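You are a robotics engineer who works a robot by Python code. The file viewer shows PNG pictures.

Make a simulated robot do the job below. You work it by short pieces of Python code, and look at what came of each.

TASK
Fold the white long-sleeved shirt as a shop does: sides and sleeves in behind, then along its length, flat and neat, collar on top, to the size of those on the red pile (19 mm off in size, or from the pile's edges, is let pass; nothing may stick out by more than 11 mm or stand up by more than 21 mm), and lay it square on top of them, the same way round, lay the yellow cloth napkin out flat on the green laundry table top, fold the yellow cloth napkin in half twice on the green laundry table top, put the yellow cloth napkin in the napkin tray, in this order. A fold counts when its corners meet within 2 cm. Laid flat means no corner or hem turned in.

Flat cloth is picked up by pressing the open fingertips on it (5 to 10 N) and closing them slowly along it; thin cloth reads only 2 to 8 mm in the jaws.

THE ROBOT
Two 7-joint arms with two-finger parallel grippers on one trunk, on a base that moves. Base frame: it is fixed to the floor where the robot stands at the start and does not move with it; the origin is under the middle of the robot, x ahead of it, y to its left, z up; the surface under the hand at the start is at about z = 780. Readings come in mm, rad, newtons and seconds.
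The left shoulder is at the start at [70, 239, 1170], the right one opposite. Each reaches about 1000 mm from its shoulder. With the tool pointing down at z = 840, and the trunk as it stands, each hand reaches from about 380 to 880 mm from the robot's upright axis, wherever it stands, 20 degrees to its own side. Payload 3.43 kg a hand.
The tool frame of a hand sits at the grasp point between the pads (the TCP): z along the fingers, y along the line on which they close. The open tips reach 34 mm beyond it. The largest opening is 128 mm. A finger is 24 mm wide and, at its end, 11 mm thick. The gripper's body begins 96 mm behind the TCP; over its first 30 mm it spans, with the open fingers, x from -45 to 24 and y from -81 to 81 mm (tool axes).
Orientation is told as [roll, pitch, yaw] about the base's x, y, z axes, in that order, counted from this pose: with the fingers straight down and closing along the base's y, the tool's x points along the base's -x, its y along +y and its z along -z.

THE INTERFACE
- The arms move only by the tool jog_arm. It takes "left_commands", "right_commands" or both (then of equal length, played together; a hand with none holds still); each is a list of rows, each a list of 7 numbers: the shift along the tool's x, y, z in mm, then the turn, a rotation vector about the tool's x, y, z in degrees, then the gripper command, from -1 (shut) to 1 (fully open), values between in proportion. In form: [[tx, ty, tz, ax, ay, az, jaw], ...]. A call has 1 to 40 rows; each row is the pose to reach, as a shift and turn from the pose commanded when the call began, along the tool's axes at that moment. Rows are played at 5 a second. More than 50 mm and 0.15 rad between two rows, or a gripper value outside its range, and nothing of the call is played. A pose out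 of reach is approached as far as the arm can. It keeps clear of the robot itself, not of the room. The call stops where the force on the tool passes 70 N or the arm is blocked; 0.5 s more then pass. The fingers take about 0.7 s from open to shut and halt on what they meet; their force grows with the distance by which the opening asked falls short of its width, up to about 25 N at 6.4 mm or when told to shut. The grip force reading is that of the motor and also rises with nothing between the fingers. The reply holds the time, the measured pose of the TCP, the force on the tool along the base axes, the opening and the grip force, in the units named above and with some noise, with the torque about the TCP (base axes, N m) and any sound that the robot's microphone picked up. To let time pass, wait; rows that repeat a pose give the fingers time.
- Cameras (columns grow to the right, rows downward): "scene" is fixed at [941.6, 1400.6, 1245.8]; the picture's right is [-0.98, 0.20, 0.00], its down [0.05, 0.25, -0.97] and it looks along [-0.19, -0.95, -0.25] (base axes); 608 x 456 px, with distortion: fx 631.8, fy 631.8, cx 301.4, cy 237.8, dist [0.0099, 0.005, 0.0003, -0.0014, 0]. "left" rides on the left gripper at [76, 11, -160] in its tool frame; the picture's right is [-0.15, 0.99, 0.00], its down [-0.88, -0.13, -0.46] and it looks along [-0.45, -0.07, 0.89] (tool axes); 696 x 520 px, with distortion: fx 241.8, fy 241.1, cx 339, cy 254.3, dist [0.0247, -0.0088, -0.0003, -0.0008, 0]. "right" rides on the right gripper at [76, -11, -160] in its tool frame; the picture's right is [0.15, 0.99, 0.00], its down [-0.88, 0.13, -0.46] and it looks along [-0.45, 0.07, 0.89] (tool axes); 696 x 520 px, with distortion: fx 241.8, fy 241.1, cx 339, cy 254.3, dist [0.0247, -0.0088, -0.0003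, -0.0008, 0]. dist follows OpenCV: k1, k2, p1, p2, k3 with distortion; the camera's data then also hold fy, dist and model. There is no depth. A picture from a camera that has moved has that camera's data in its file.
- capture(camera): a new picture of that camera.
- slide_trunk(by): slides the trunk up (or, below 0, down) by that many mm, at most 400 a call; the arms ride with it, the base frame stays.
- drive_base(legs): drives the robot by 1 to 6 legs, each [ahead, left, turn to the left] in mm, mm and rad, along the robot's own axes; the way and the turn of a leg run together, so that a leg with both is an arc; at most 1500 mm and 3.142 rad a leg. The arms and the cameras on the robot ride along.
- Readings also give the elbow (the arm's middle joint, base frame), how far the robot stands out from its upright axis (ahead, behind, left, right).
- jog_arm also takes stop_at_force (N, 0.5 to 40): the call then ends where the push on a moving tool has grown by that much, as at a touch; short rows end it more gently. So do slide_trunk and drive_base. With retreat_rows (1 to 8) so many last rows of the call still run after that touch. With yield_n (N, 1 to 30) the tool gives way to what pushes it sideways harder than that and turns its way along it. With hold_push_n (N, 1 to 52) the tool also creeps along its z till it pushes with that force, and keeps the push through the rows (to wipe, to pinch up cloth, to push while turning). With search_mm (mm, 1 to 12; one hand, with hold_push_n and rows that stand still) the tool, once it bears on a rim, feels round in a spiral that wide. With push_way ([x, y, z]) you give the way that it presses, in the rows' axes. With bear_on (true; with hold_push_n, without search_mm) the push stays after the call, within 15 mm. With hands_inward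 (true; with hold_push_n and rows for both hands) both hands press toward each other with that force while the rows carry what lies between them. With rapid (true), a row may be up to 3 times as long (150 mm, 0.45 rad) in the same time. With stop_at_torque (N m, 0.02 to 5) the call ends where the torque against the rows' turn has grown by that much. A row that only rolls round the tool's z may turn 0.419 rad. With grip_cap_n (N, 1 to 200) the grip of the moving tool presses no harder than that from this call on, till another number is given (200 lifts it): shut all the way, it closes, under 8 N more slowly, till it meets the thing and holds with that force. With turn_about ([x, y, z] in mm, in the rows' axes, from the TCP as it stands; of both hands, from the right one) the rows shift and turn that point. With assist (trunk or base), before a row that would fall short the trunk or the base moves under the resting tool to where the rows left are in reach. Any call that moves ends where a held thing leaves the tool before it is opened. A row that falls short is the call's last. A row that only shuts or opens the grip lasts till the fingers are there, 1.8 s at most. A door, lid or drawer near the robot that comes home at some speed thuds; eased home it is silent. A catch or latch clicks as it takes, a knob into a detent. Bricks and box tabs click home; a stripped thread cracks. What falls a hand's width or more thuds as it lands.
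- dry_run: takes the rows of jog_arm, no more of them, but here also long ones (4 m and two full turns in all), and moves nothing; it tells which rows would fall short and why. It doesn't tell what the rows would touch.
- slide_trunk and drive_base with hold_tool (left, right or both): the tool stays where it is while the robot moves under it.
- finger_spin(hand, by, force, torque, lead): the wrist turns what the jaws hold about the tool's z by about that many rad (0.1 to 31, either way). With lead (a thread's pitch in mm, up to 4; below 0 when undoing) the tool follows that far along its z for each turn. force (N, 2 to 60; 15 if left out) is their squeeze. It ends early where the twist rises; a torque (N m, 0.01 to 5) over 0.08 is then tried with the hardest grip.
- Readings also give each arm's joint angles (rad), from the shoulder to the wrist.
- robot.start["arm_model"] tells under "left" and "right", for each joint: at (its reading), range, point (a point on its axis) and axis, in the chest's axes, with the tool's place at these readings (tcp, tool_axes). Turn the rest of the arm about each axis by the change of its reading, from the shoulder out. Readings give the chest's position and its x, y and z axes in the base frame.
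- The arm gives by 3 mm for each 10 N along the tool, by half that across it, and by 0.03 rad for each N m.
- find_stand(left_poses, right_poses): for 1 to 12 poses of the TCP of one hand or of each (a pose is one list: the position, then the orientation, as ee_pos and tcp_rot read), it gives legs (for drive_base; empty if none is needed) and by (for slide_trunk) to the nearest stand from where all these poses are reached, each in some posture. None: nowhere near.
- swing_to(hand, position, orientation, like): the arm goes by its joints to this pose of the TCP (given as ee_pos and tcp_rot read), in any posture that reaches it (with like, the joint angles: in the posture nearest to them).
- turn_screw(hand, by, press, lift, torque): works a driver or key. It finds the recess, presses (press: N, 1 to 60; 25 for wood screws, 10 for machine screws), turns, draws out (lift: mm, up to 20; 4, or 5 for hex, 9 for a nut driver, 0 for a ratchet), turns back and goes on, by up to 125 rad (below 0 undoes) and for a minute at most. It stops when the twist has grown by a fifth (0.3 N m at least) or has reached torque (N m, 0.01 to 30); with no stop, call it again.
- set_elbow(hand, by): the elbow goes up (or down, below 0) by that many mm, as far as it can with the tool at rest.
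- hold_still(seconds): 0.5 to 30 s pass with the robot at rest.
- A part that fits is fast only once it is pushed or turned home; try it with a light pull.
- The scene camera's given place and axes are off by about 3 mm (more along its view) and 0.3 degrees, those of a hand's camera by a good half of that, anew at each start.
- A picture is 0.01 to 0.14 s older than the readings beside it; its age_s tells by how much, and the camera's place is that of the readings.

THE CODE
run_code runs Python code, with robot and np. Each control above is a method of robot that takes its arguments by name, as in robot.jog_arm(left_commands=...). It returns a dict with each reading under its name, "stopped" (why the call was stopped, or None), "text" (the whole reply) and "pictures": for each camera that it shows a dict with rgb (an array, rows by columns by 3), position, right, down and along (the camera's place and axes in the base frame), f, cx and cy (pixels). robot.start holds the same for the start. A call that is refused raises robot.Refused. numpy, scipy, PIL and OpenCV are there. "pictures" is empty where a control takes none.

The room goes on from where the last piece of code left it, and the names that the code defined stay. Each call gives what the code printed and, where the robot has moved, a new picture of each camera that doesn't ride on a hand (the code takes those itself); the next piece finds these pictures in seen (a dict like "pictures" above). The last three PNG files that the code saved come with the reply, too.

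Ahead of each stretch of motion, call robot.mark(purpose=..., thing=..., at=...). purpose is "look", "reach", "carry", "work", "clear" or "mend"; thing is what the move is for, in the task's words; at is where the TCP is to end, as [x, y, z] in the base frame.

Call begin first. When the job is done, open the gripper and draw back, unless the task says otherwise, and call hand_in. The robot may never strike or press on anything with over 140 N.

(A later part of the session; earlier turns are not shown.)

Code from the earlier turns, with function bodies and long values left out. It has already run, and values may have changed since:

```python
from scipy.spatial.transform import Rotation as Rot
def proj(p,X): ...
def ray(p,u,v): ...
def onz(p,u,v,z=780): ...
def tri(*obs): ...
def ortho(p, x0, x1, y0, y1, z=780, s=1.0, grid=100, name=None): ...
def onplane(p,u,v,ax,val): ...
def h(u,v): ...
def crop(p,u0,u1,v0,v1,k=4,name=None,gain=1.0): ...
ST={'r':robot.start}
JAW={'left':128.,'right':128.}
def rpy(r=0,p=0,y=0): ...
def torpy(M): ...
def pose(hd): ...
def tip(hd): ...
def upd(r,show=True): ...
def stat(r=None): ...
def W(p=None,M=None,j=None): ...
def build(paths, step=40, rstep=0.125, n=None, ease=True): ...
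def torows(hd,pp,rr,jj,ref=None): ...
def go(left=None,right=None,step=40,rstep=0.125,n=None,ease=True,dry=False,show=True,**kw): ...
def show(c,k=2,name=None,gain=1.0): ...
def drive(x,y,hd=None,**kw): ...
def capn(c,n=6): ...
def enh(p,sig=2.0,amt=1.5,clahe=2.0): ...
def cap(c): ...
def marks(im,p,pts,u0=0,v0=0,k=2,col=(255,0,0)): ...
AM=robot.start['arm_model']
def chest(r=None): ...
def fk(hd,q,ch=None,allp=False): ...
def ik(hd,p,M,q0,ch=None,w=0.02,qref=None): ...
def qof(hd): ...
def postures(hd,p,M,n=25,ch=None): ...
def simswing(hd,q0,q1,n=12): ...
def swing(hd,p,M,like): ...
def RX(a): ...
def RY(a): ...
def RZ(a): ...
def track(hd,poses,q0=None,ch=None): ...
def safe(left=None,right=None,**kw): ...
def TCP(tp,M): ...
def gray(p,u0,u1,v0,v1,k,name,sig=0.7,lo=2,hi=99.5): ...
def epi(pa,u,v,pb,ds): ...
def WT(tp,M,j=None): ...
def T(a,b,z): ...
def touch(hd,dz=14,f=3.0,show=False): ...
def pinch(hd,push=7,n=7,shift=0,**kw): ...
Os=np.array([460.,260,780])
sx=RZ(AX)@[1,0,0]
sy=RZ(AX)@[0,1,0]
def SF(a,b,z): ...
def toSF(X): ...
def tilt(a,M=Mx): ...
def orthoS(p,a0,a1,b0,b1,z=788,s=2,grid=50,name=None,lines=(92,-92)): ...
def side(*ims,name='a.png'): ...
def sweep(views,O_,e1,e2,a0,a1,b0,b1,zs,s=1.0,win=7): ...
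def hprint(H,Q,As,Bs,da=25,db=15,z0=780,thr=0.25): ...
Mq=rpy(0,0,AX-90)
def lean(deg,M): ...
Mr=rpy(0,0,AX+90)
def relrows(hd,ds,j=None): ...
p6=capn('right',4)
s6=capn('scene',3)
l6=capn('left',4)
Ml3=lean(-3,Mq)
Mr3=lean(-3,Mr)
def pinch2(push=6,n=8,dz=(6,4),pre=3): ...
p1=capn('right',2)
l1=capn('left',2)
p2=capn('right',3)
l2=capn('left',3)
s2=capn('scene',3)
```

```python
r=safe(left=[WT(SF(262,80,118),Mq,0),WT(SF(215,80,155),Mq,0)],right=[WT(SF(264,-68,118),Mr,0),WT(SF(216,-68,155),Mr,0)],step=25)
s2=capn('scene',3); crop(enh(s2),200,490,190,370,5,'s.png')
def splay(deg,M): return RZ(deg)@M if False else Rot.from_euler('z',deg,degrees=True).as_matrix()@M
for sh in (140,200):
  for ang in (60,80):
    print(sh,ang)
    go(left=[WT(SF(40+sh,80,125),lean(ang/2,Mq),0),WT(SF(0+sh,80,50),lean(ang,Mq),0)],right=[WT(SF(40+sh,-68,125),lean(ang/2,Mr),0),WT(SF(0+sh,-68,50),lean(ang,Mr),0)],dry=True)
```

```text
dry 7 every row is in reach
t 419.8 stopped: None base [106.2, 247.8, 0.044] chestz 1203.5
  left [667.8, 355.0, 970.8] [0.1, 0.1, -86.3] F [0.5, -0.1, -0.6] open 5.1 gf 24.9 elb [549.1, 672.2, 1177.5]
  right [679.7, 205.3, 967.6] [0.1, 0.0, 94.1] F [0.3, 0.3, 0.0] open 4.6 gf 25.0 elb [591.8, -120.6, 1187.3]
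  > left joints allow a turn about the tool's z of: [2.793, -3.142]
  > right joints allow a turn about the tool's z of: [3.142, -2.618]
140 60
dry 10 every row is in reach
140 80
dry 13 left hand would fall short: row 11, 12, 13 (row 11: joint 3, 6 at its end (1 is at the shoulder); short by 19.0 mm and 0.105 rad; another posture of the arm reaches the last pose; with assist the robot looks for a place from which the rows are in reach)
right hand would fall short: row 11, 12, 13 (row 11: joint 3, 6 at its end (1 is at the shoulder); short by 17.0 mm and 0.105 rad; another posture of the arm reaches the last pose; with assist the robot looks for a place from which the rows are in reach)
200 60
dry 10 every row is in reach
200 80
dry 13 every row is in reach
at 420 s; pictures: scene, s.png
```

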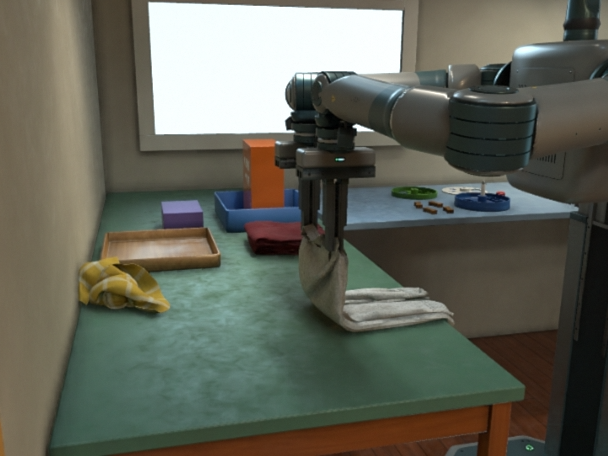

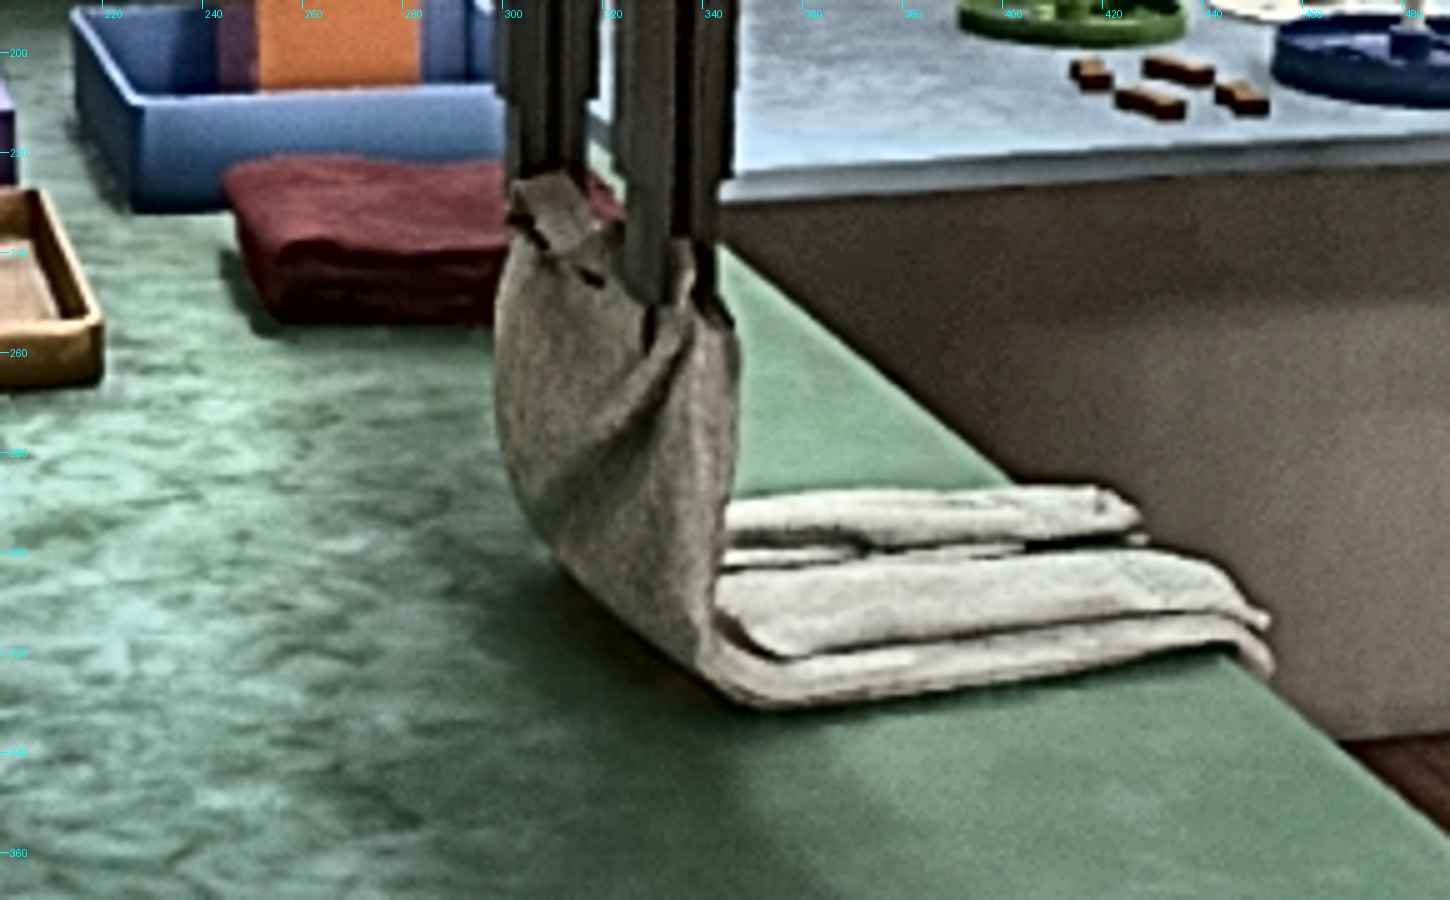

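```python
bx,by,bh=ST['r']['robot x, y, heading']
r=drive(bx-150*sx[0],by-150*sx[1])
print(toSF(tip('left')),toSF(tip('right')))
s1=capn('scene',2)
r=safe(left=[WT(SF(40,83,115),lean(25,Mq),0),WT(SF(25,83,70),lean(45,Mq),0)],right=[WT(SF(40,-71,115),lean(25,Mr),0),WT(SF(25,-71,70),lean(45,Mr),0)],step=22)
p2=capn('right',3); l2=capn('left',3); s2=capn('scene',3)
crop(enh(s1),280,490,190,370,4,'a.png')
side(crop(enh(l2),160,520,100,330,2),crop(enh(p2),160,520,100,330,2),name='b.png')
crop(enh(s2),300,500,230,370,6,'s.png')
```

```text
t 422.1 stopped: None base [-47.0, 236.2, 0.049] chestz 1203.7
  left [521.2, 348.8, 968.5] [0.1, 0.1, -86.0] F [0.6, -0.2, 0.0] open 5.1 gf 24.5 elb [400.0, 662.3, 1171.9]
  right [533.6, 199.1, 967.6] [0.2, 0.1, 94.3] F [0.5, -0.7, -0.5] open 4.6 gf 24.9 elb [445.7, -126.8, 1191.7]
[ 66.8  84.7 154.5] [ 69.4 -65.5 153.6]
dry 8 every row is in reach
t 424.7 stopped: None base [-46.9, 236.3, 0.049] chestz 1202.2
  left [454.9, 340.2, 874.9] [44.8, 0.0, -86.2] F [-0.3, -0.5, -0.6] open 5.1 gf 24.6 elb [387.0, 646.6, 1077.9]
  right [465.9, 188.0, 873.3] [-45.1, -0.1, 93.9] F [-0.2, -0.4, -0.3] open 4.5 gf 24.9 elb [433.5, -126.8, 1093.6]
  > left joints allow a turn about the tool's z of: [4.189, -4.189]
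  > right joints allow a turn about the tool's z of: [4.363, -4.189]
at 425 s; pictures: scene, a.png, b.png, s.png
```

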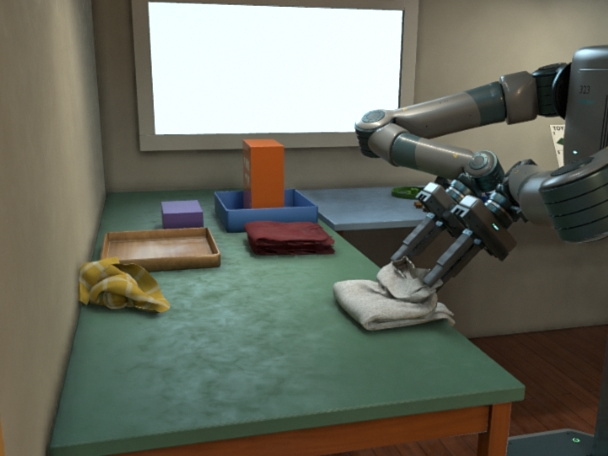

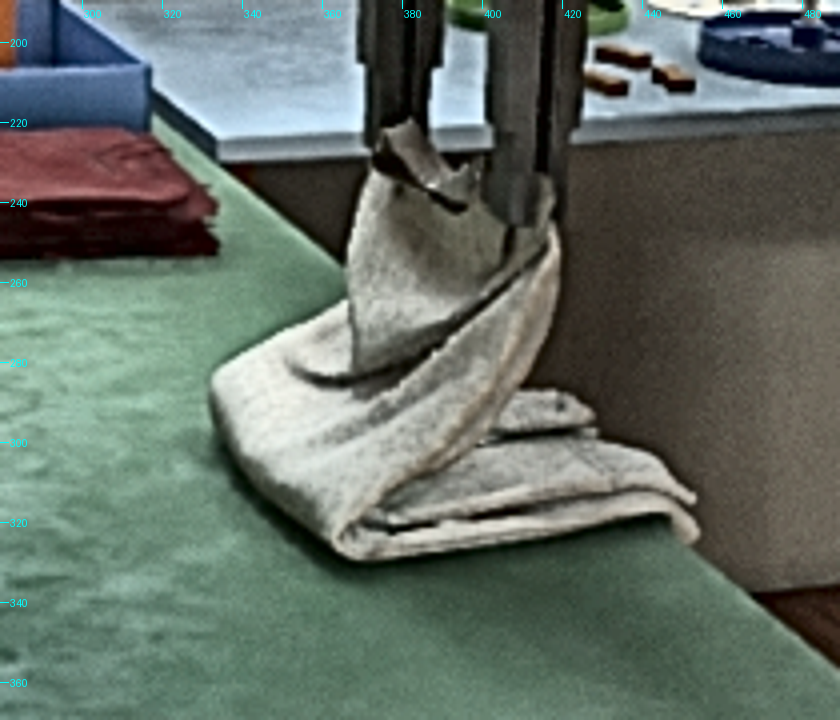

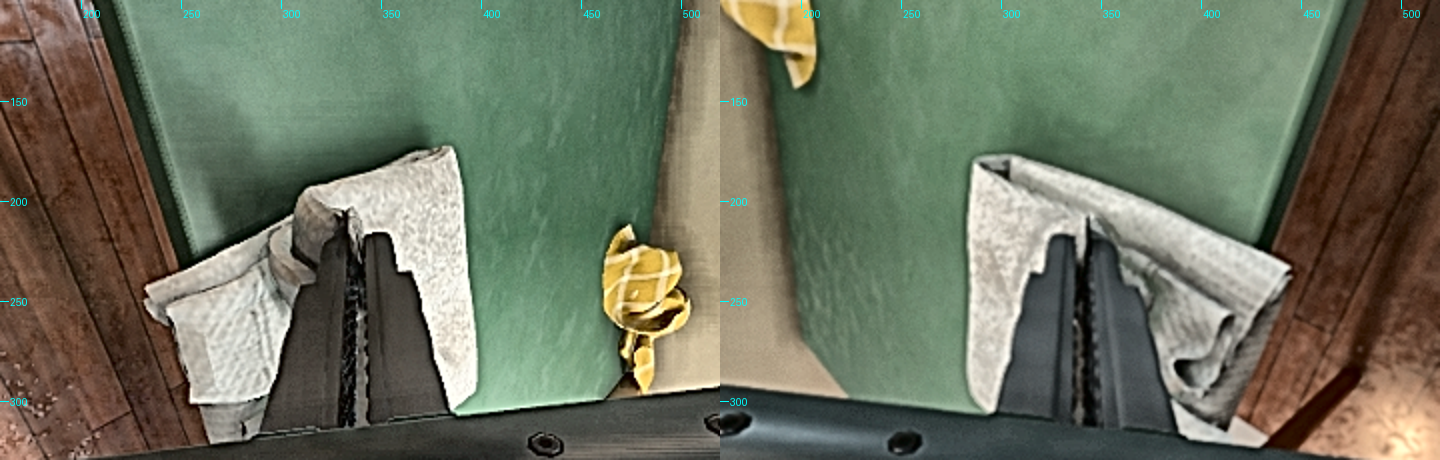

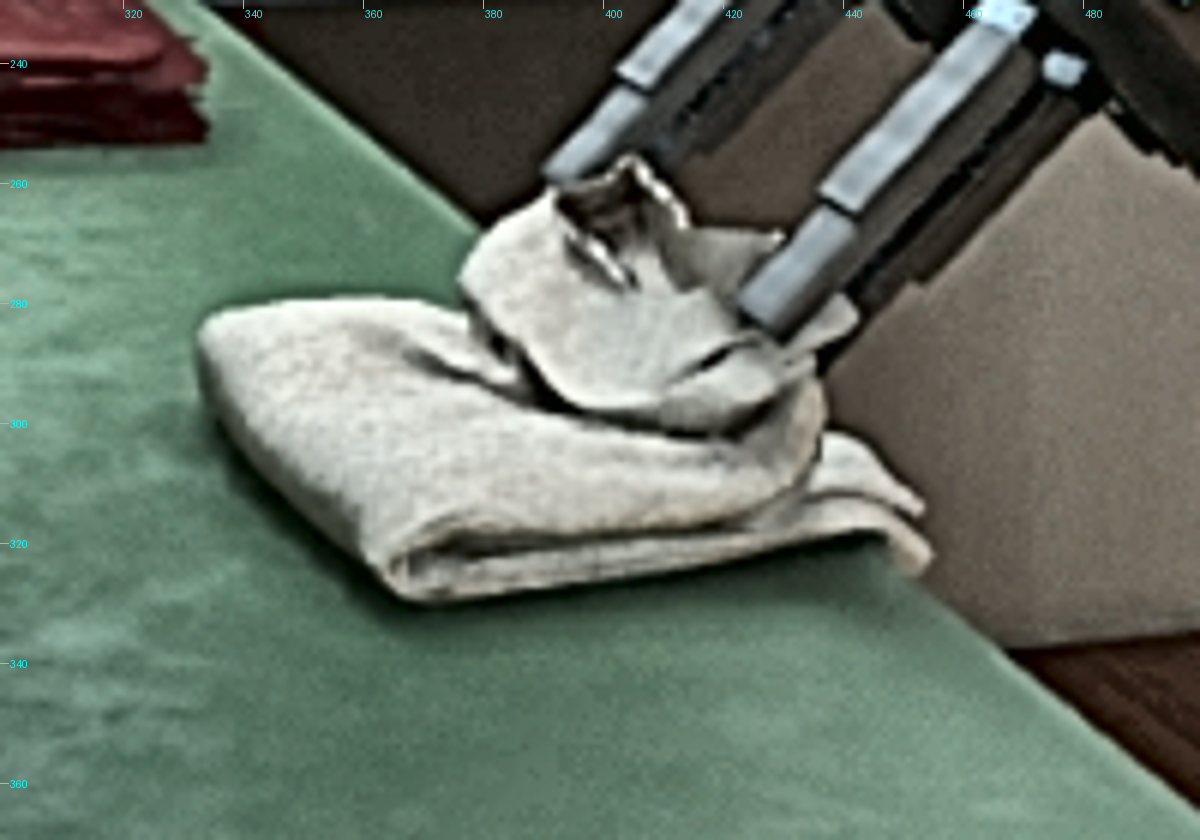

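```python
side(orthoS(enh(l2),-80,220,-130,130,z=795,s=3),orthoS(enh(p2),-80,220,-130,130,z=795,s=3),name='a.png')
for nm,obs in dict(hemL=[(l2,232,246),(s2,454.5,322)],foldL=[(l2,384,173),(s2,364,326)],foldR=[(p2,286,180),(s2,333,285)]).items():
    X,e=tri(*obs); print(nm,toSF(X),e)
```

```text
hemL [-40.9  76.4  -4.9] [array([2.3, 0.7]), array([0.9, 0.6])]
foldL [159.2 100.8  19.9] [array([-0.5, -0.3]), array([-0.3, -0.3])]
foldR [156.7 -84.   35.3] [array([-1.2, -0.8]), array([0.5, 0.7])]
at 425 s; pictures: a.png
```

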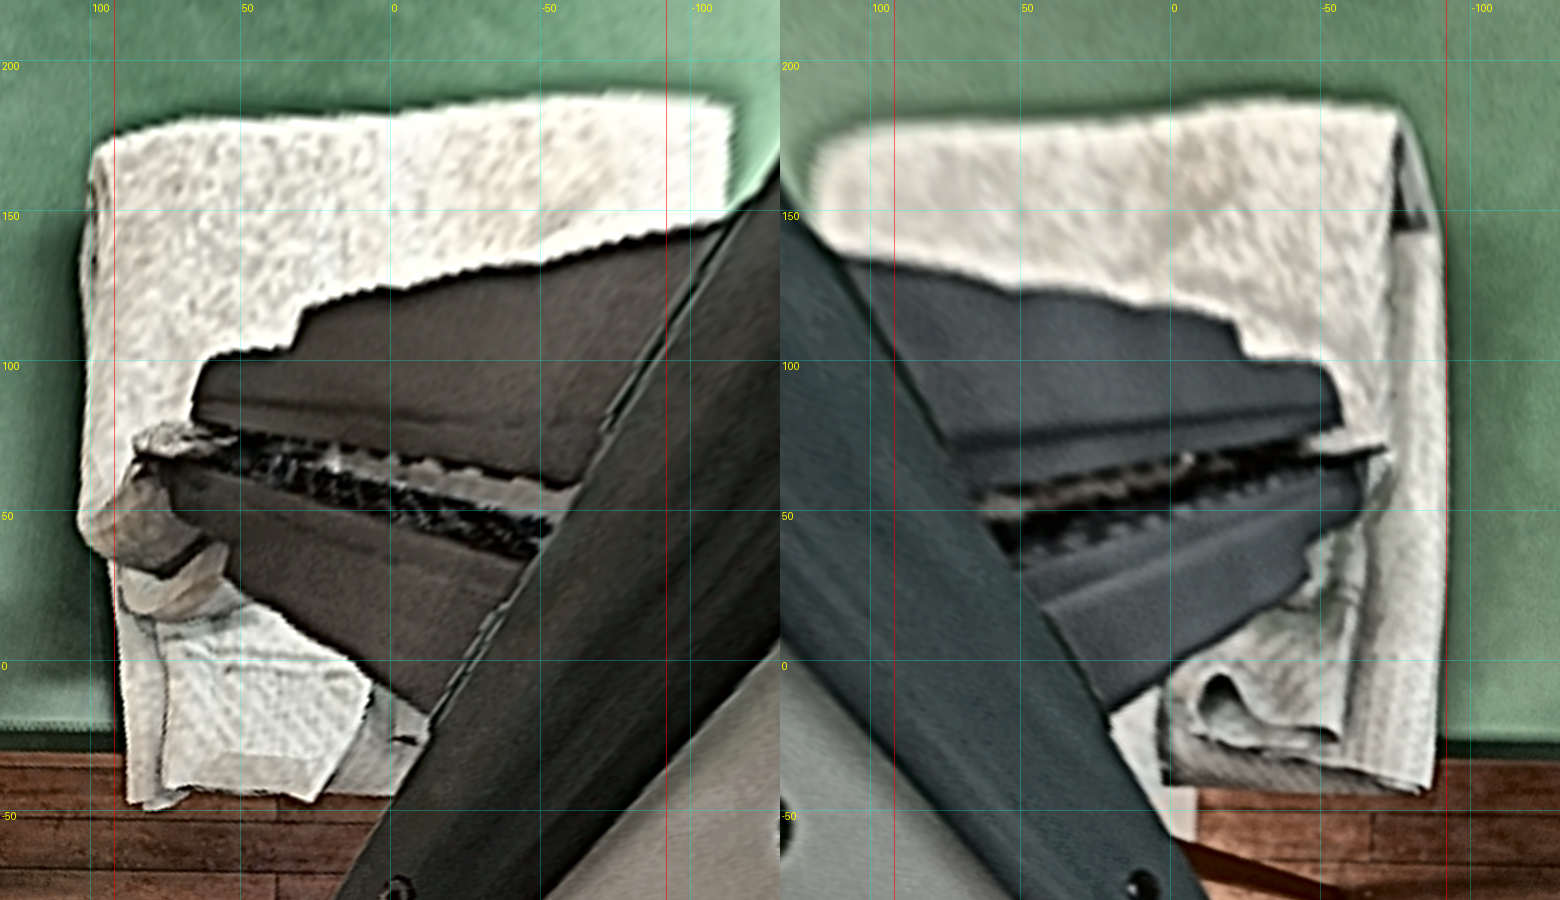

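```python
r=safe(left=[WT(SF(-3,84,52),lean(60,Mq),0)],right=[WT(SF(-3,-72,52),lean(60,Mr),0)],step=12)
p2=capn('right',3); l2=capn('left',3); s2=capn('scene',3)
side(crop(enh(l2),200,460,130,330,3),crop(enh(p2),220,480,130,330,3),name='b.png')
crop(enh(s2),310,500,250,350,7,'s.png')
```

```text
dry 5 every row is in reach
t 426.6 stopped: None base [-46.9, 236.3, 0.049] chestz 1202.6
  left [421.1, 341.6, 849.6] [59.8, 0.1, -86.3] F [0.0, -0.7, -0.4] open 5.1 gf 24.9 elb [440.5, 510.3, 1145.1]
  right [431.1, 188.5, 849.3] [-60.0, -0.1, 93.8] F [0.7, 0.5, -1.0] open 4.5 gf 24.8 elb [396.1, -112.9, 997.9]
  > left joints allow a turn about the tool's z of: [4.189, -1.92]
  > right joints allow a turn about the tool's z of: [4.189, -3.316]
at 427 s; pictures: scene, b.png, s.png
```

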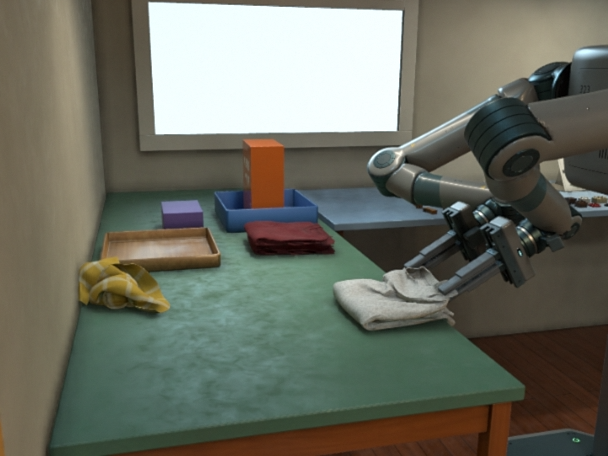

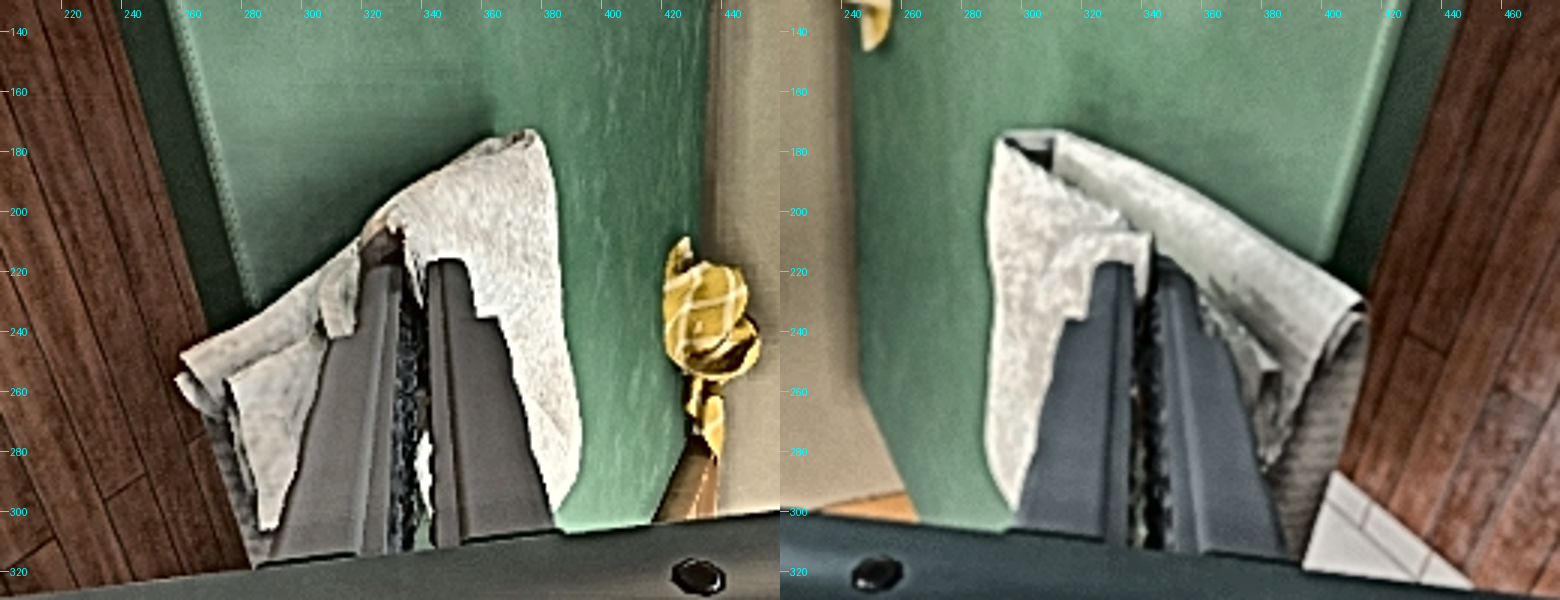

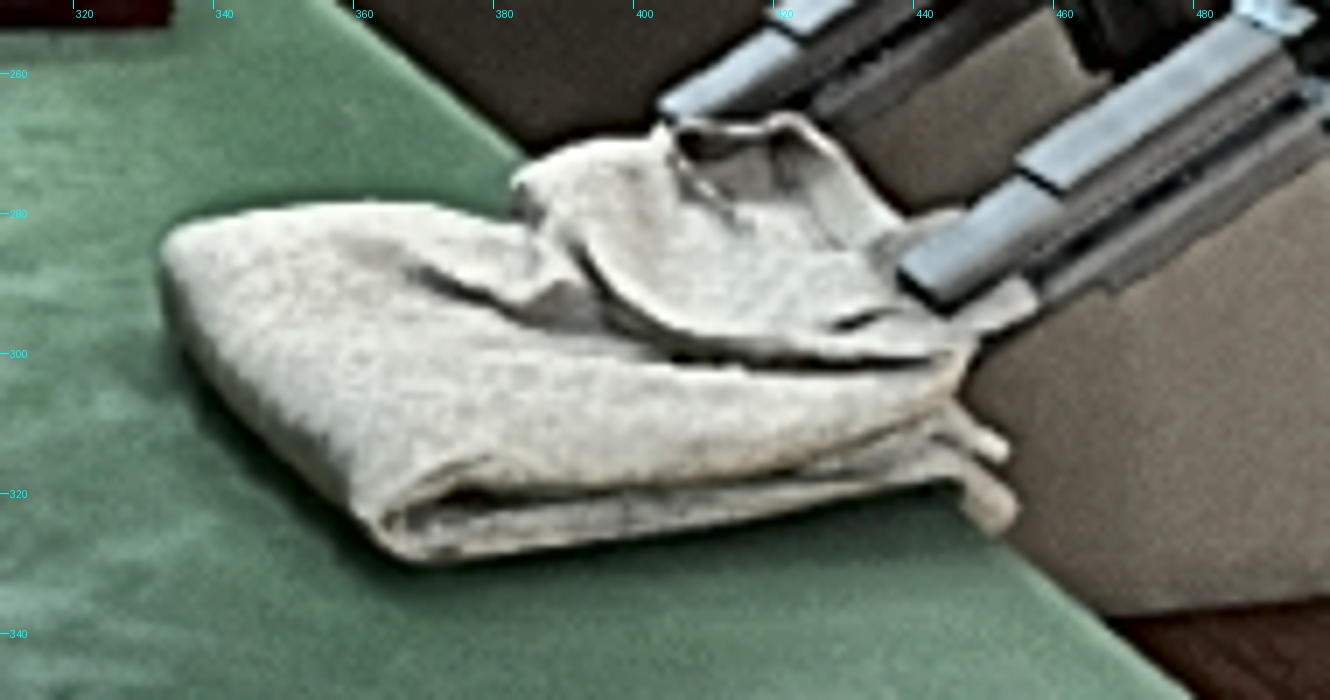

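```python
d=go(left=[WT(SF(-23,84,48),lean(58,Mq),0)],right=[WT(SF(-25,-72,48),lean(58,Mr),0)],step=8,dry=True)
if 'every row' in d['text']:
    r=go(left=[WT(SF(-23,84,48),lean(58,Mq),0)],right=[WT(SF(-25,-72,48),lean(58,Mr),0)],step=8)
else:
    bx,by,bh=ST['r']['robot x, y, heading']; r=drive(bx-20*sx[0],by-20*sx[1])
print(toSF(tip('left')),toSF(tip('right')))
p2=capn('right',3); l2=capn('left',3); s2=capn('scene',3)
side(crop(enh(l2),200,460,130,330,3),crop(enh(p2),220,480,130,330,3),name='b.png')
crop(enh(s2),310,500,250,350,7,'s.png')
```

```text
dry 4 every row is in reach
t 428.7 stopped: None base [-46.9, 236.3, 0.049] chestz 1203.1
  left [403.7, 342.7, 844.5] [58.3, -0.2, -86.2] F [-0.3, -1.5, 0.0] open 5.1 gf 24.7 elb [438.7, 482.2, 1151.9]
  right [412.2, 182.3, 845.1] [-58.0, 0.1, 93.7] F [0.0, 1.3, 0.3] open 4.5 gf 25.1 elb [345.2, -138.3, 943.1]
  > left joints allow a turn about the tool's z of: [4.189, -1.745]
  > right joints allow a turn about the tool's z of: [4.189, -3.142]
[-21.9  86.2  46.6] [-23.9 -74.5  47.1]
at 429 s; pictures: scene, b.png, s.png
```

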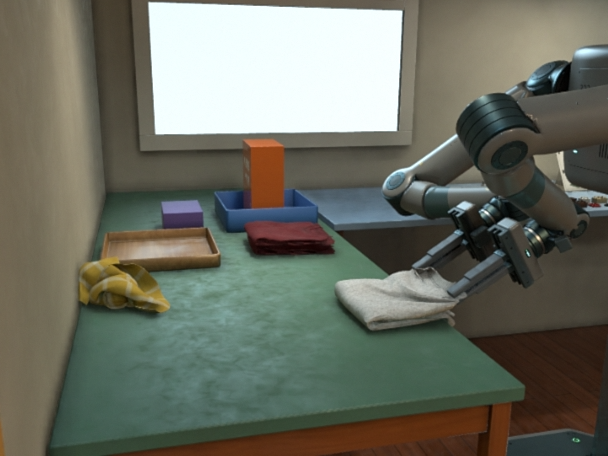

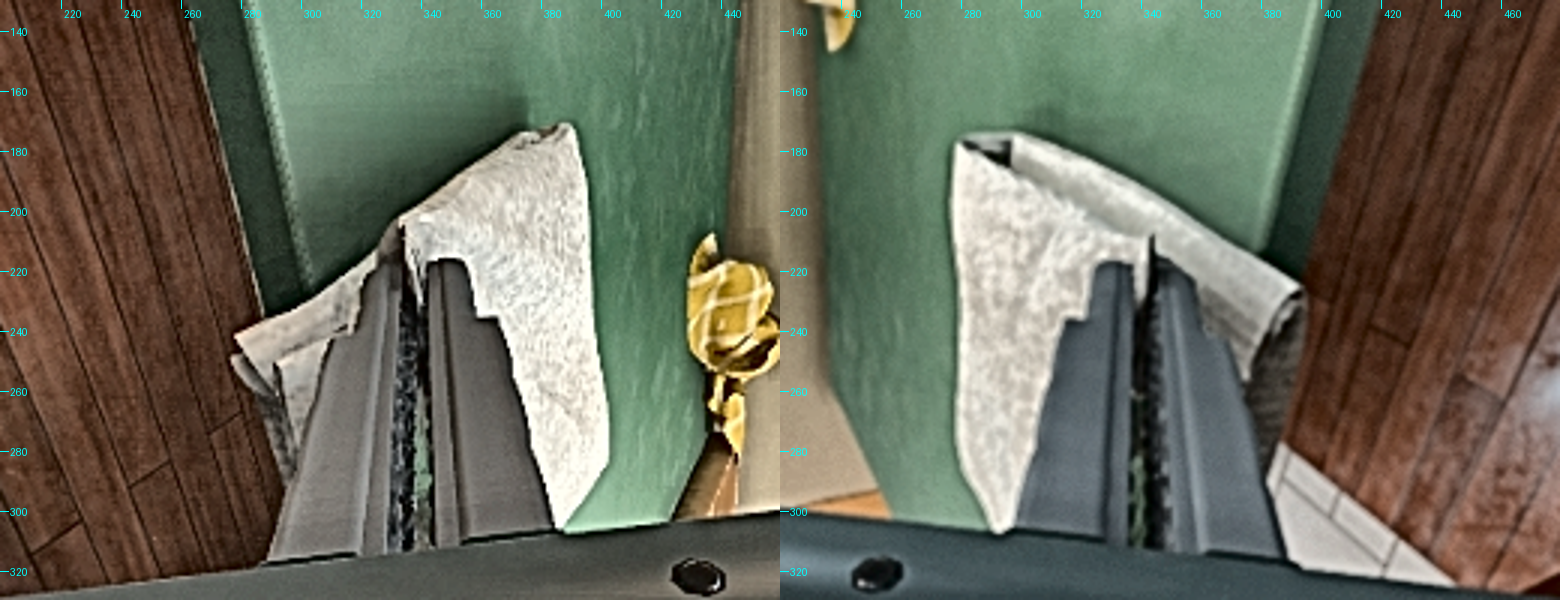

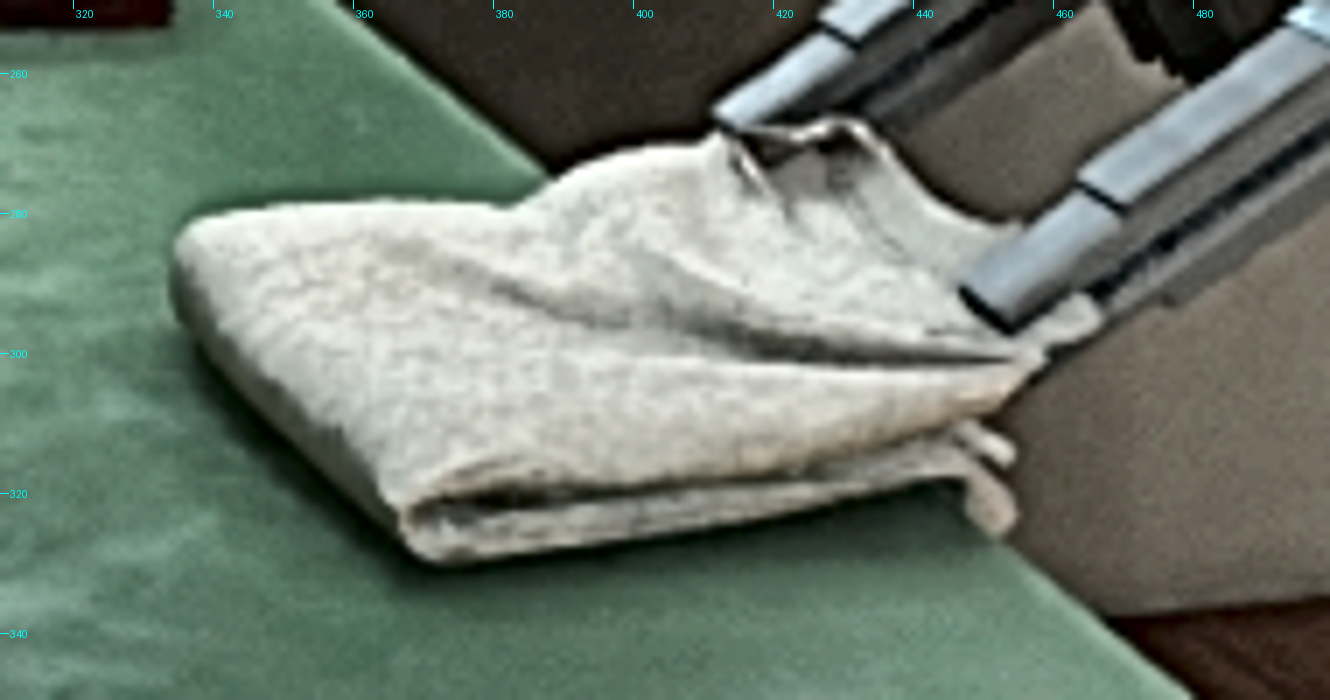

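```python
robot.mark(purpose='clear',thing='white long-sleeved shirt',at=(pose('left')[0]-150*sx).tolist())
r=go(left=[WT(SF(-22,84,42),lean(58,Mq),24)],right=[WT(SF(-24,-72,42),lean(58,Mr),24)],n=4,show=False)
bx,by,bh=ST['r']['robot x, y, heading']; r=drive(bx-150*sx[0],by-150*sx[1])
print(toSF(tip('left')),toSF(tip('right')), qof('left').round(2), qof('right').round(2))
p2=capn('right',3); l2=capn('left',3); s2=capn('scene',3)
side(crop(enh(l2),240,460,130,330,4),crop(enh(p2),220,440,130,330,4),name='b.png')
crop(enh(s2),310,500,250,350,7,'s.png')
```

```text
t 431.9 stopped: None base [-194.1, 229.1, 0.056] chestz 1203.5
  left [254.7, 333.5, 842.0] [57.9, 0.0, -85.9] F [0.1, -0.6, 0.3] open 23.7 gf 0.0 elb [291.0, 474.2, 1154.2]
  right [264.1, 178.1, 840.9] [-57.9, 0.1, 94.1] F [-0.7, 0.1, 0.0] open 23.6 gf 0.1 elb [199.3, -142.6, 938.1]
[-171.4   86.8   43.9] [-172.   -68.9   42.8] [ 1.51  0.   -2.52  2.43  0.33 -2.01  1.15] [ 0.87  0.44 -1.8   2.43 -0.27 -2.01  0.08]
at 433 s; pictures: scene, b.png, s.png
```

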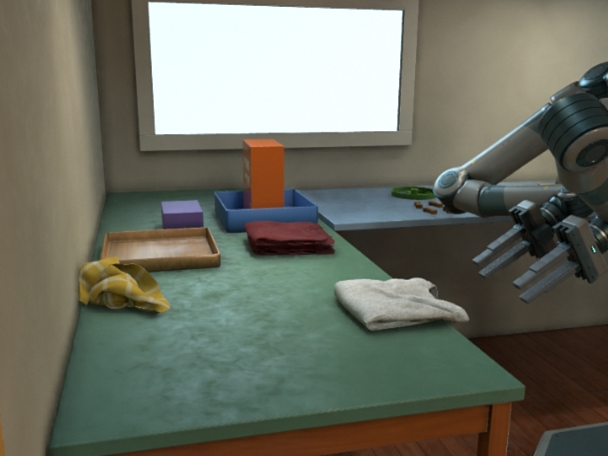

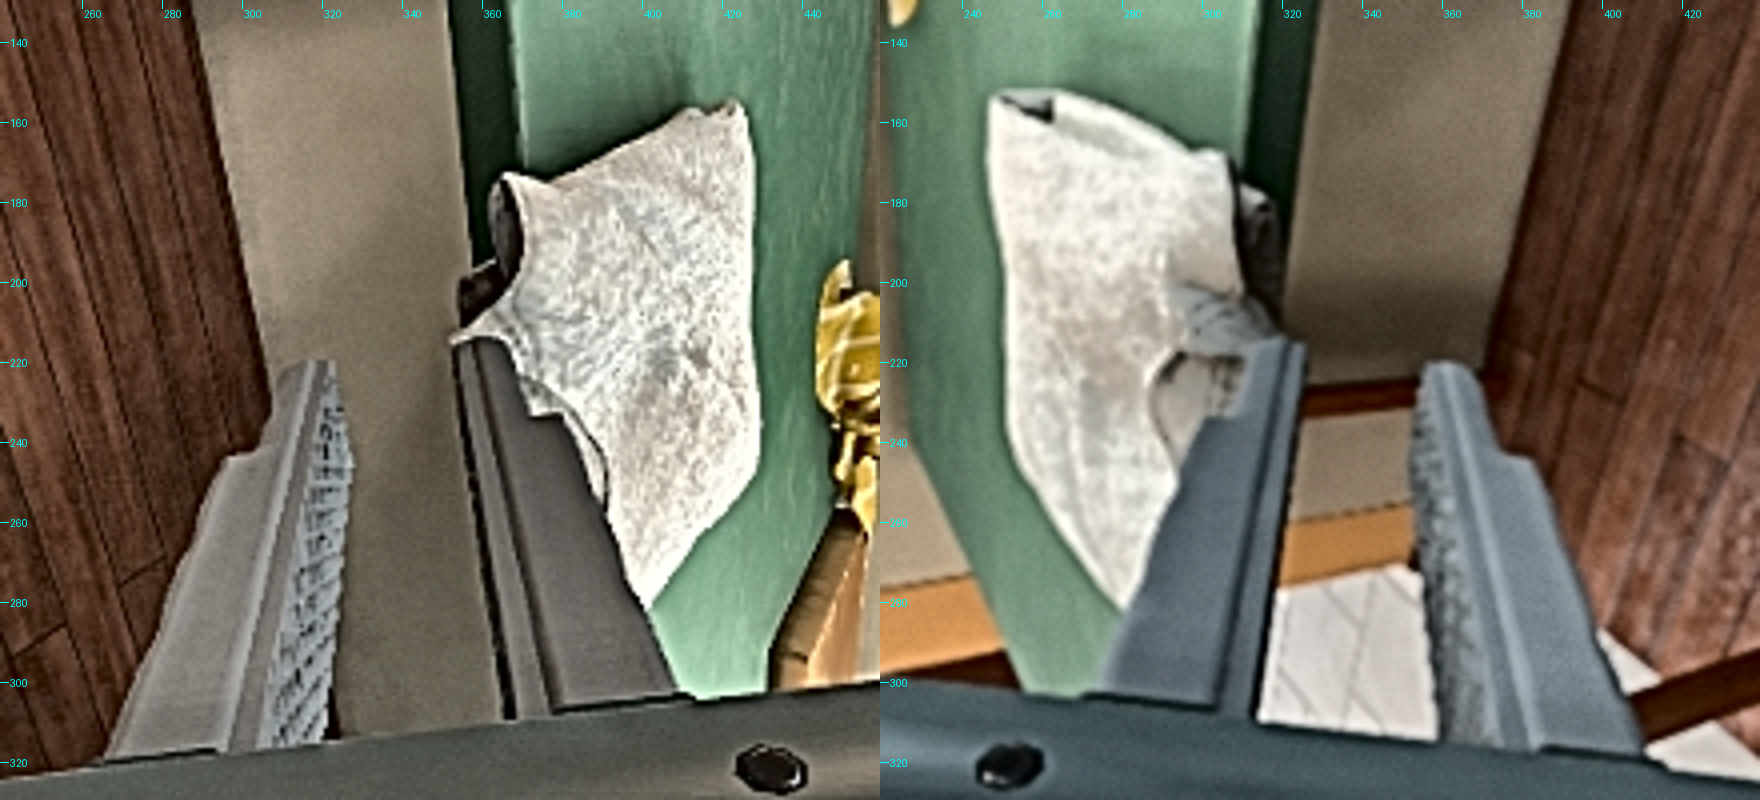

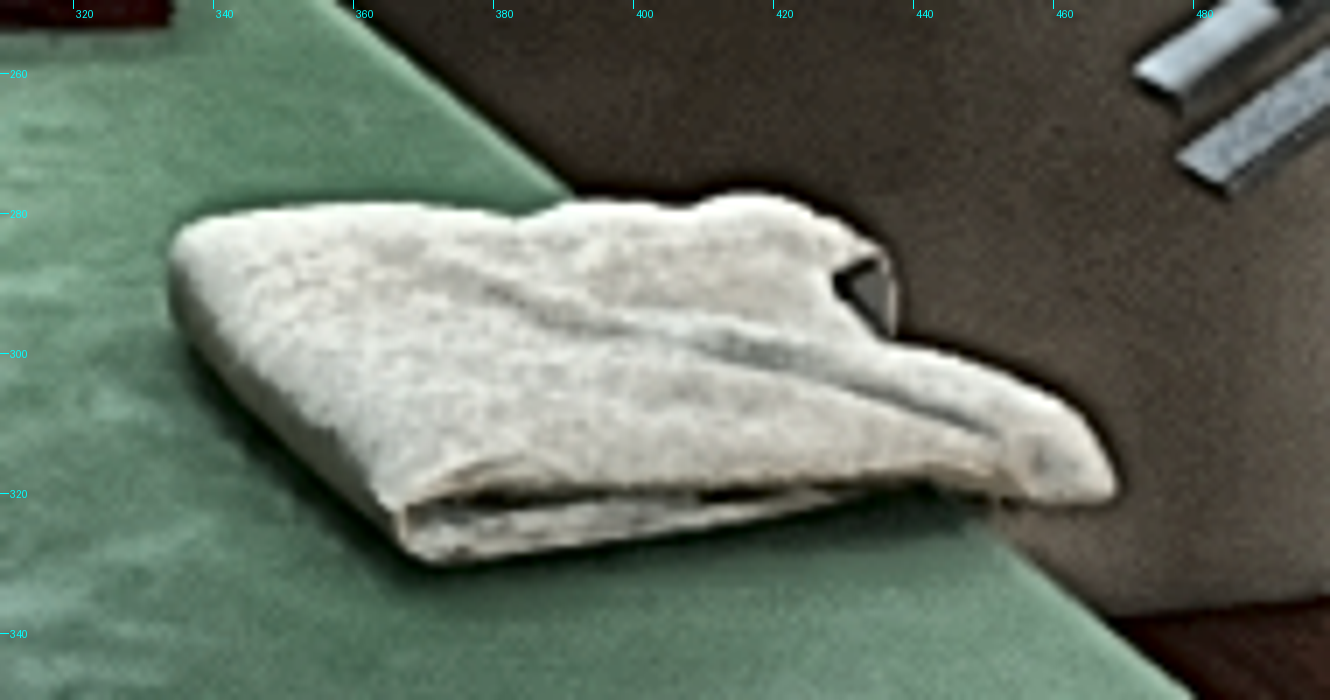

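```python
p2=capn('right',6); l2=capn('left',6); s2=capn('scene',6)
side(orthoS(enh(l2),-110,200,-130,130,z=810,s=3),orthoS(enh(p2),-110,200,-130,130,z=810,s=3),name='a.png')
H,Q,As,Bs=sweep([p2,l2],Os,sx,sy,-90,180,-110,115,np.arange(760,850,1.5),win=6)
hprint(H,Q,As,Bs,da=15,db=15)
for nm,obs in dict(shL=[(l2,366,173),(s2,468.5,319.5)],foldL=[(l2,424,156),(s2,366,322)],foldR=[(p2,247,154),(s2,335,283)],colR=[(p2,290,223),(l2,391,248)]).items():
    X,e=tri(*obs); print(nm,toSF(X),e)
```

```text
105   90   75   60   45   30   15    0  -15  -30  -45  -60  -75  -90 -105
  180   38   38   37   37   37   37   37   37   40   41   43   43   59   40   40
  165   40   40   40   41   40   38   38   40   43   44   46   44   61   62  -11
  150   40   43   43   44   43   43   28   28   47   49   49   49   64   67  -11
  135   29   46   47   47   47   47   32   32   50   52   52   38   50   68   16
  120   62   22   50   50   50   50   37   35   55   56   56   41   52   40   61
  105   65   65   53   55   55   55   40   38   59   59   59   58   55   53   62
   90   26   23   16   58   58   58   44   40   40   62   62   59   56  -20   64
   75   26   25  -20   59   62   62   47   43  -15   65   50   61   35   28   67
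   60   65    4   43   14   64   52   67   46  -11   68   52   64   19  -12   28
   45   68   68   34  -11   67   56   52   49   -6   56   67   65   32   59   -3
   30   25   65   65   -5   -3   58   31   11   29   59   68   37   64   64  -20
   15   23   68   68   29   58   61   34   16   65   59  -17   68   67   68  -14
    0   68   28   26   68   50   29   25   22   67   40  -12   -5   -2  -17   -5
  -15   64   31   31   46   62   34   23   43   67   -5   -8    1    4   22    4
  -30   40   13   41   46   37   28   28   38   58  -14   35    8    8   11   67
  -45    1   20   17   46   59   35   44   46   62   -6   37   37   20   19  -20
  -60   13   28   20   65   61   49   52   52    1    2   37   47  -20  -11   44
  -75   14   29   28  -11   61   37   56   59   11   13   14  -18   -3   -2   58
shL [-48.2 111.2  13.8] [array([0.4, 0.2]), array([0.1, 0.3])]
foldL [155.3 100.1  27.7] [array([-0.7, -0.2]), array([-0.2, -0.7])]
foldR [153.6 -81.5  39.3] [array([-1.3, -0.7]), array([0.4, 1.1])]
colR [ -9.2 -11.1  21.1] [array([-2.3, -0.2]), array([-2.2,  0.2])]
at 433 s; pictures: a.png
```

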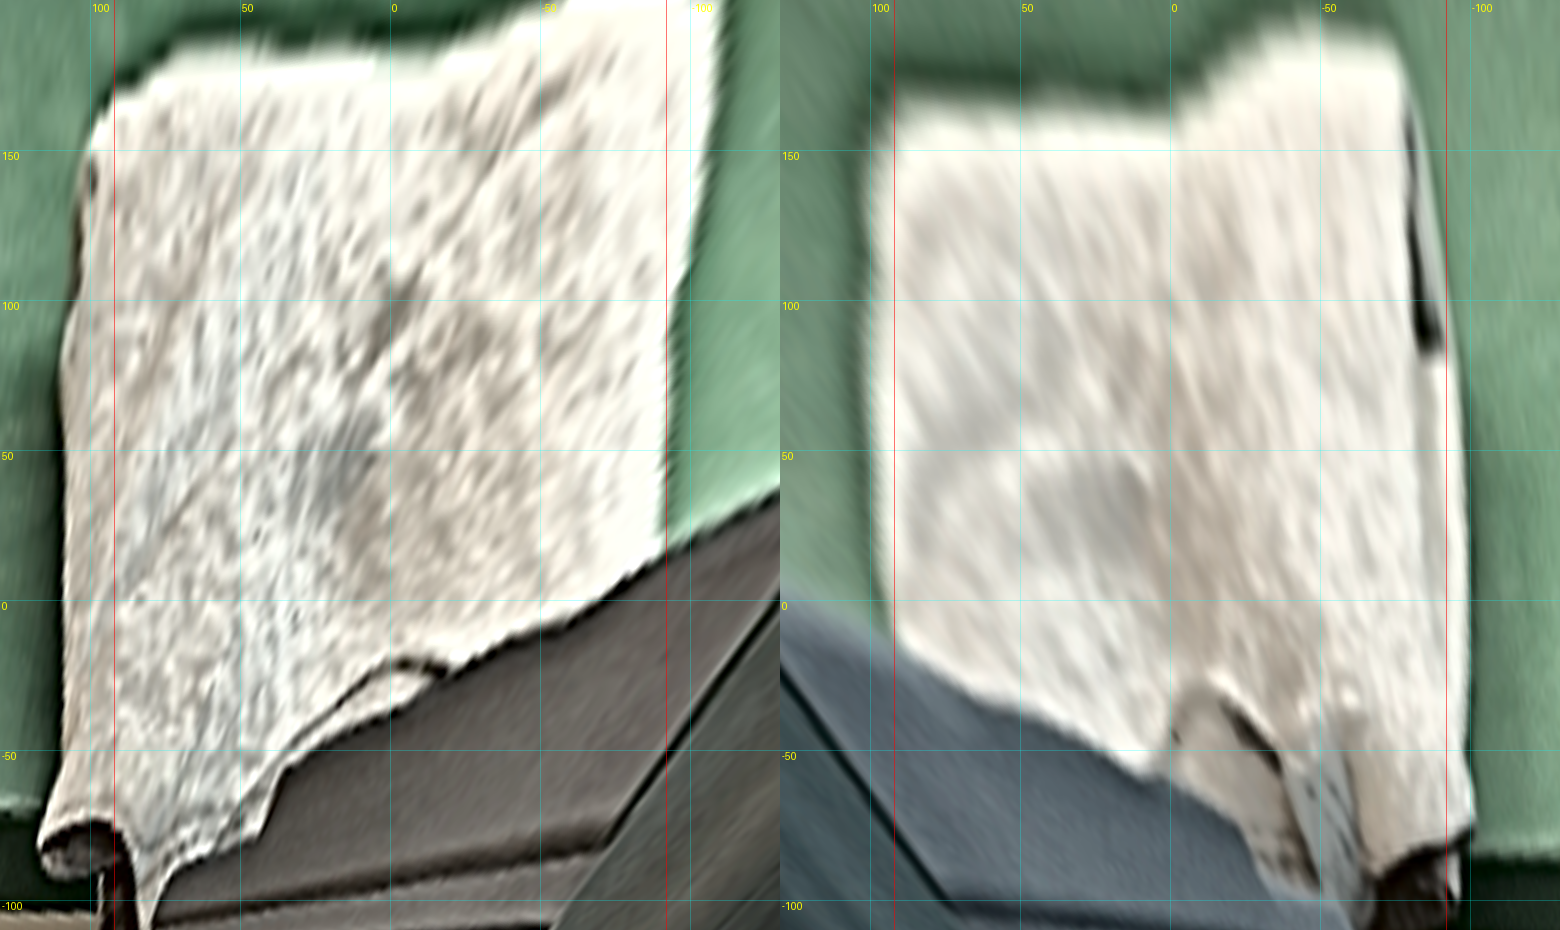

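```python
def HL(ang=90,sp=12): return splay(-sp,lean(ang,Mq))
def HR(ang=90,sp=12): return splay(sp,lean(ang,Mr))
print(HL().round(2),HR().round(2))
for sp in (8,15):
    print('splay',sp)
    go(left=[WT(SF(-85,72,5),HL(90,sp),90),WT(SF(-19,58,5),HL(90,sp),90),WT(SF(-44,58,8),HL(90,sp),0),WT(SF(20,58,150),HL(55,sp),0),WT(SF(110,58,290),HL(30,sp),0)],
       right=[WT(SF(-85,-57,5),HR(90,sp),90),WT(SF(-21,-43,5),HR(90,sp),90),WT(SF(-46,-43,8),HR(90,sp),0),WT(SF(20,-43,150),HR(55,sp),0),WT(SF(110,-43,290),HR(30,sp),0)],dry=True)
for h in ('left','right'): print([ (np.round(j['range'],2)).tolist() for j in AM[h]['joints']] if 'joints' in AM[h] else AM[h].keys())
```

```text
[[ 0.14  0.    0.99]
 [ 0.99  0.   -0.14]
 [-0.    1.   -0.  ]] [[ 0.27 -0.    0.96]
 [-0.96 -0.    0.27]
 [ 0.   -1.   -0.  ]]
splay 8
dry 19 left hand would fall short: row 2, 3, 4, 5, 6 (row 2: joint 3, 6 at its end (1 is at the shoulder); short by 19.0 mm and 0.122 rad; another posture of the arm reaches the last pose; with assist the robot looks for a place from which the rows are in reach)
splay 15
dry 21 left hand would fall short: row 2, 3, 4, 5, 6 (row 2: joint 3, 6 at its end (1 is at the shoulder); short by 16.0 mm and 0.105 rad; another posture of the arm reaches the last pose; with assist the robot looks for a place from which the rows are in reach)
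dict_keys(['at', 'range', 'point', 'axis', 'slides', 'tcp', 'tool_axes'])
dict_keys(['at', 'range', 'point', 'axis', 'slides', 'tcp', 'tool_axes'])
at 433 s; pictures: scene
```

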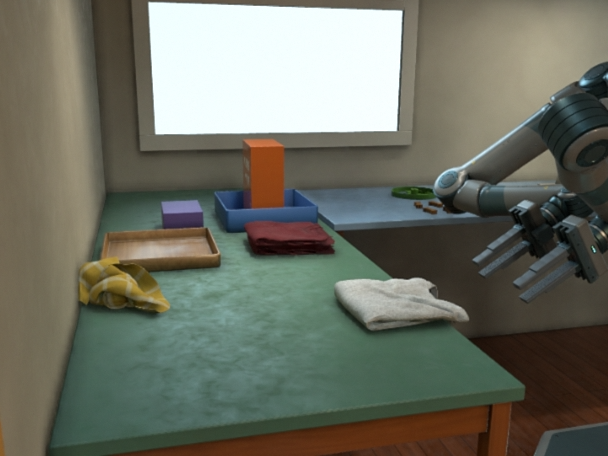

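```python
for a1,sp,ang in ((-95,15,55),(-90,22,50),(-80,15,45)):
    print(a1,sp,ang)
    go(left=[WT(SF(a1,80,45),HL(ang,sp),60),WT(SF(-80,72,5),HL(90,15),90),WT(SF(-19,58,5),HL(90,15),90)],
       right=[WT(SF(a1,-62,45),HR(ang,sp),60),WT(SF(-80,-57,5),HR(90,15),90),WT(SF(-21,-43,5),HR(90,15),90)],dry=True)
print(AM['left']['range'])
```

```text
-95 15 55
dry 10 every row is in reach
-90 22 50
dry 12 every row is in reach
-80 15 45
dry 12 every row is in reach
[[-1.15192, 2.96706], [-0.40143, 2.56563], [-2.56563, 2.56563], [0.03491, 2.51327], [-2.86234, 2.86234], [-2.00713, 2.00713], [-3.00197, 3.00197]]
at 433 s; pictures: scene
```

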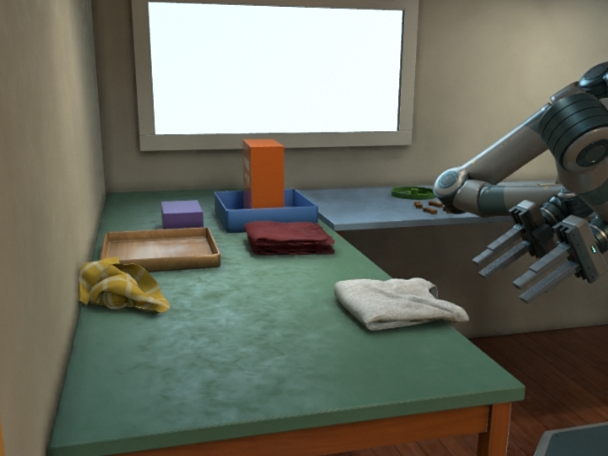

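```python
robot.mark(purpose='reach',thing='folded white shirt',at=TCP(SF(-19,58,5),HL(90,15)).tolist())
r=safe(left=[WT(SF(-100,80,45),HL(55,15),60),WT(SF(-88,72,3),HL(90,15),96)],
       right=[WT(SF(-100,-62,45),HR(55,15),60),WT(SF(-88,-60,3),HR(90,15),96)],step=30)
print(toSF(tip('left')),toSF(tip('right')), qof('left').round(2), qof('right').round(2))
p2=capn('right',6); l2=capn('left',6); s2=capn('scene',4)
side(crop(enh(l2),250,430,130,320,5).rotate(90,expand=True),crop(enh(p2),250,430,130,320,5).rotate(-90,expand=True),name='b.png')
crop(enh(s2),310,520,250,360,7,'s.png')
```

```text
dry 9 every row is in reach
t 435.2 stopped: None base [-194.1, 229.0, 0.056] chestz 1203.8
  left [335.4, 331.1, 780.2] [90.2, 0.2, -101.4] F [-0.7, -0.2, -0.5] open 95.9 gf 0.0 elb [220.6, 606.7, 1000.2]
  right [345.9, 181.9, 783.8] [-89.9, 0.0, 108.7] F [0.0, -0.1, -0.1] open 95.7 gf 0.0 elb [154.0, -199.5, 925.2]
  > left joints allow a turn about the tool's z of: [3.665, -2.793]
  > right joints allow a turn about the tool's z of: [5.76, -3.665]
[-87.   70.2   0.3] [-86.1 -61.8   3.7] [ 1.12  0.32 -2.47  1.93 -0.76 -1.85  0.66] [ 0.76  0.57 -1.92  1.95 -1.04 -1.43  0.35]
at 435 s; pictures: scene, b.png, s.png
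```

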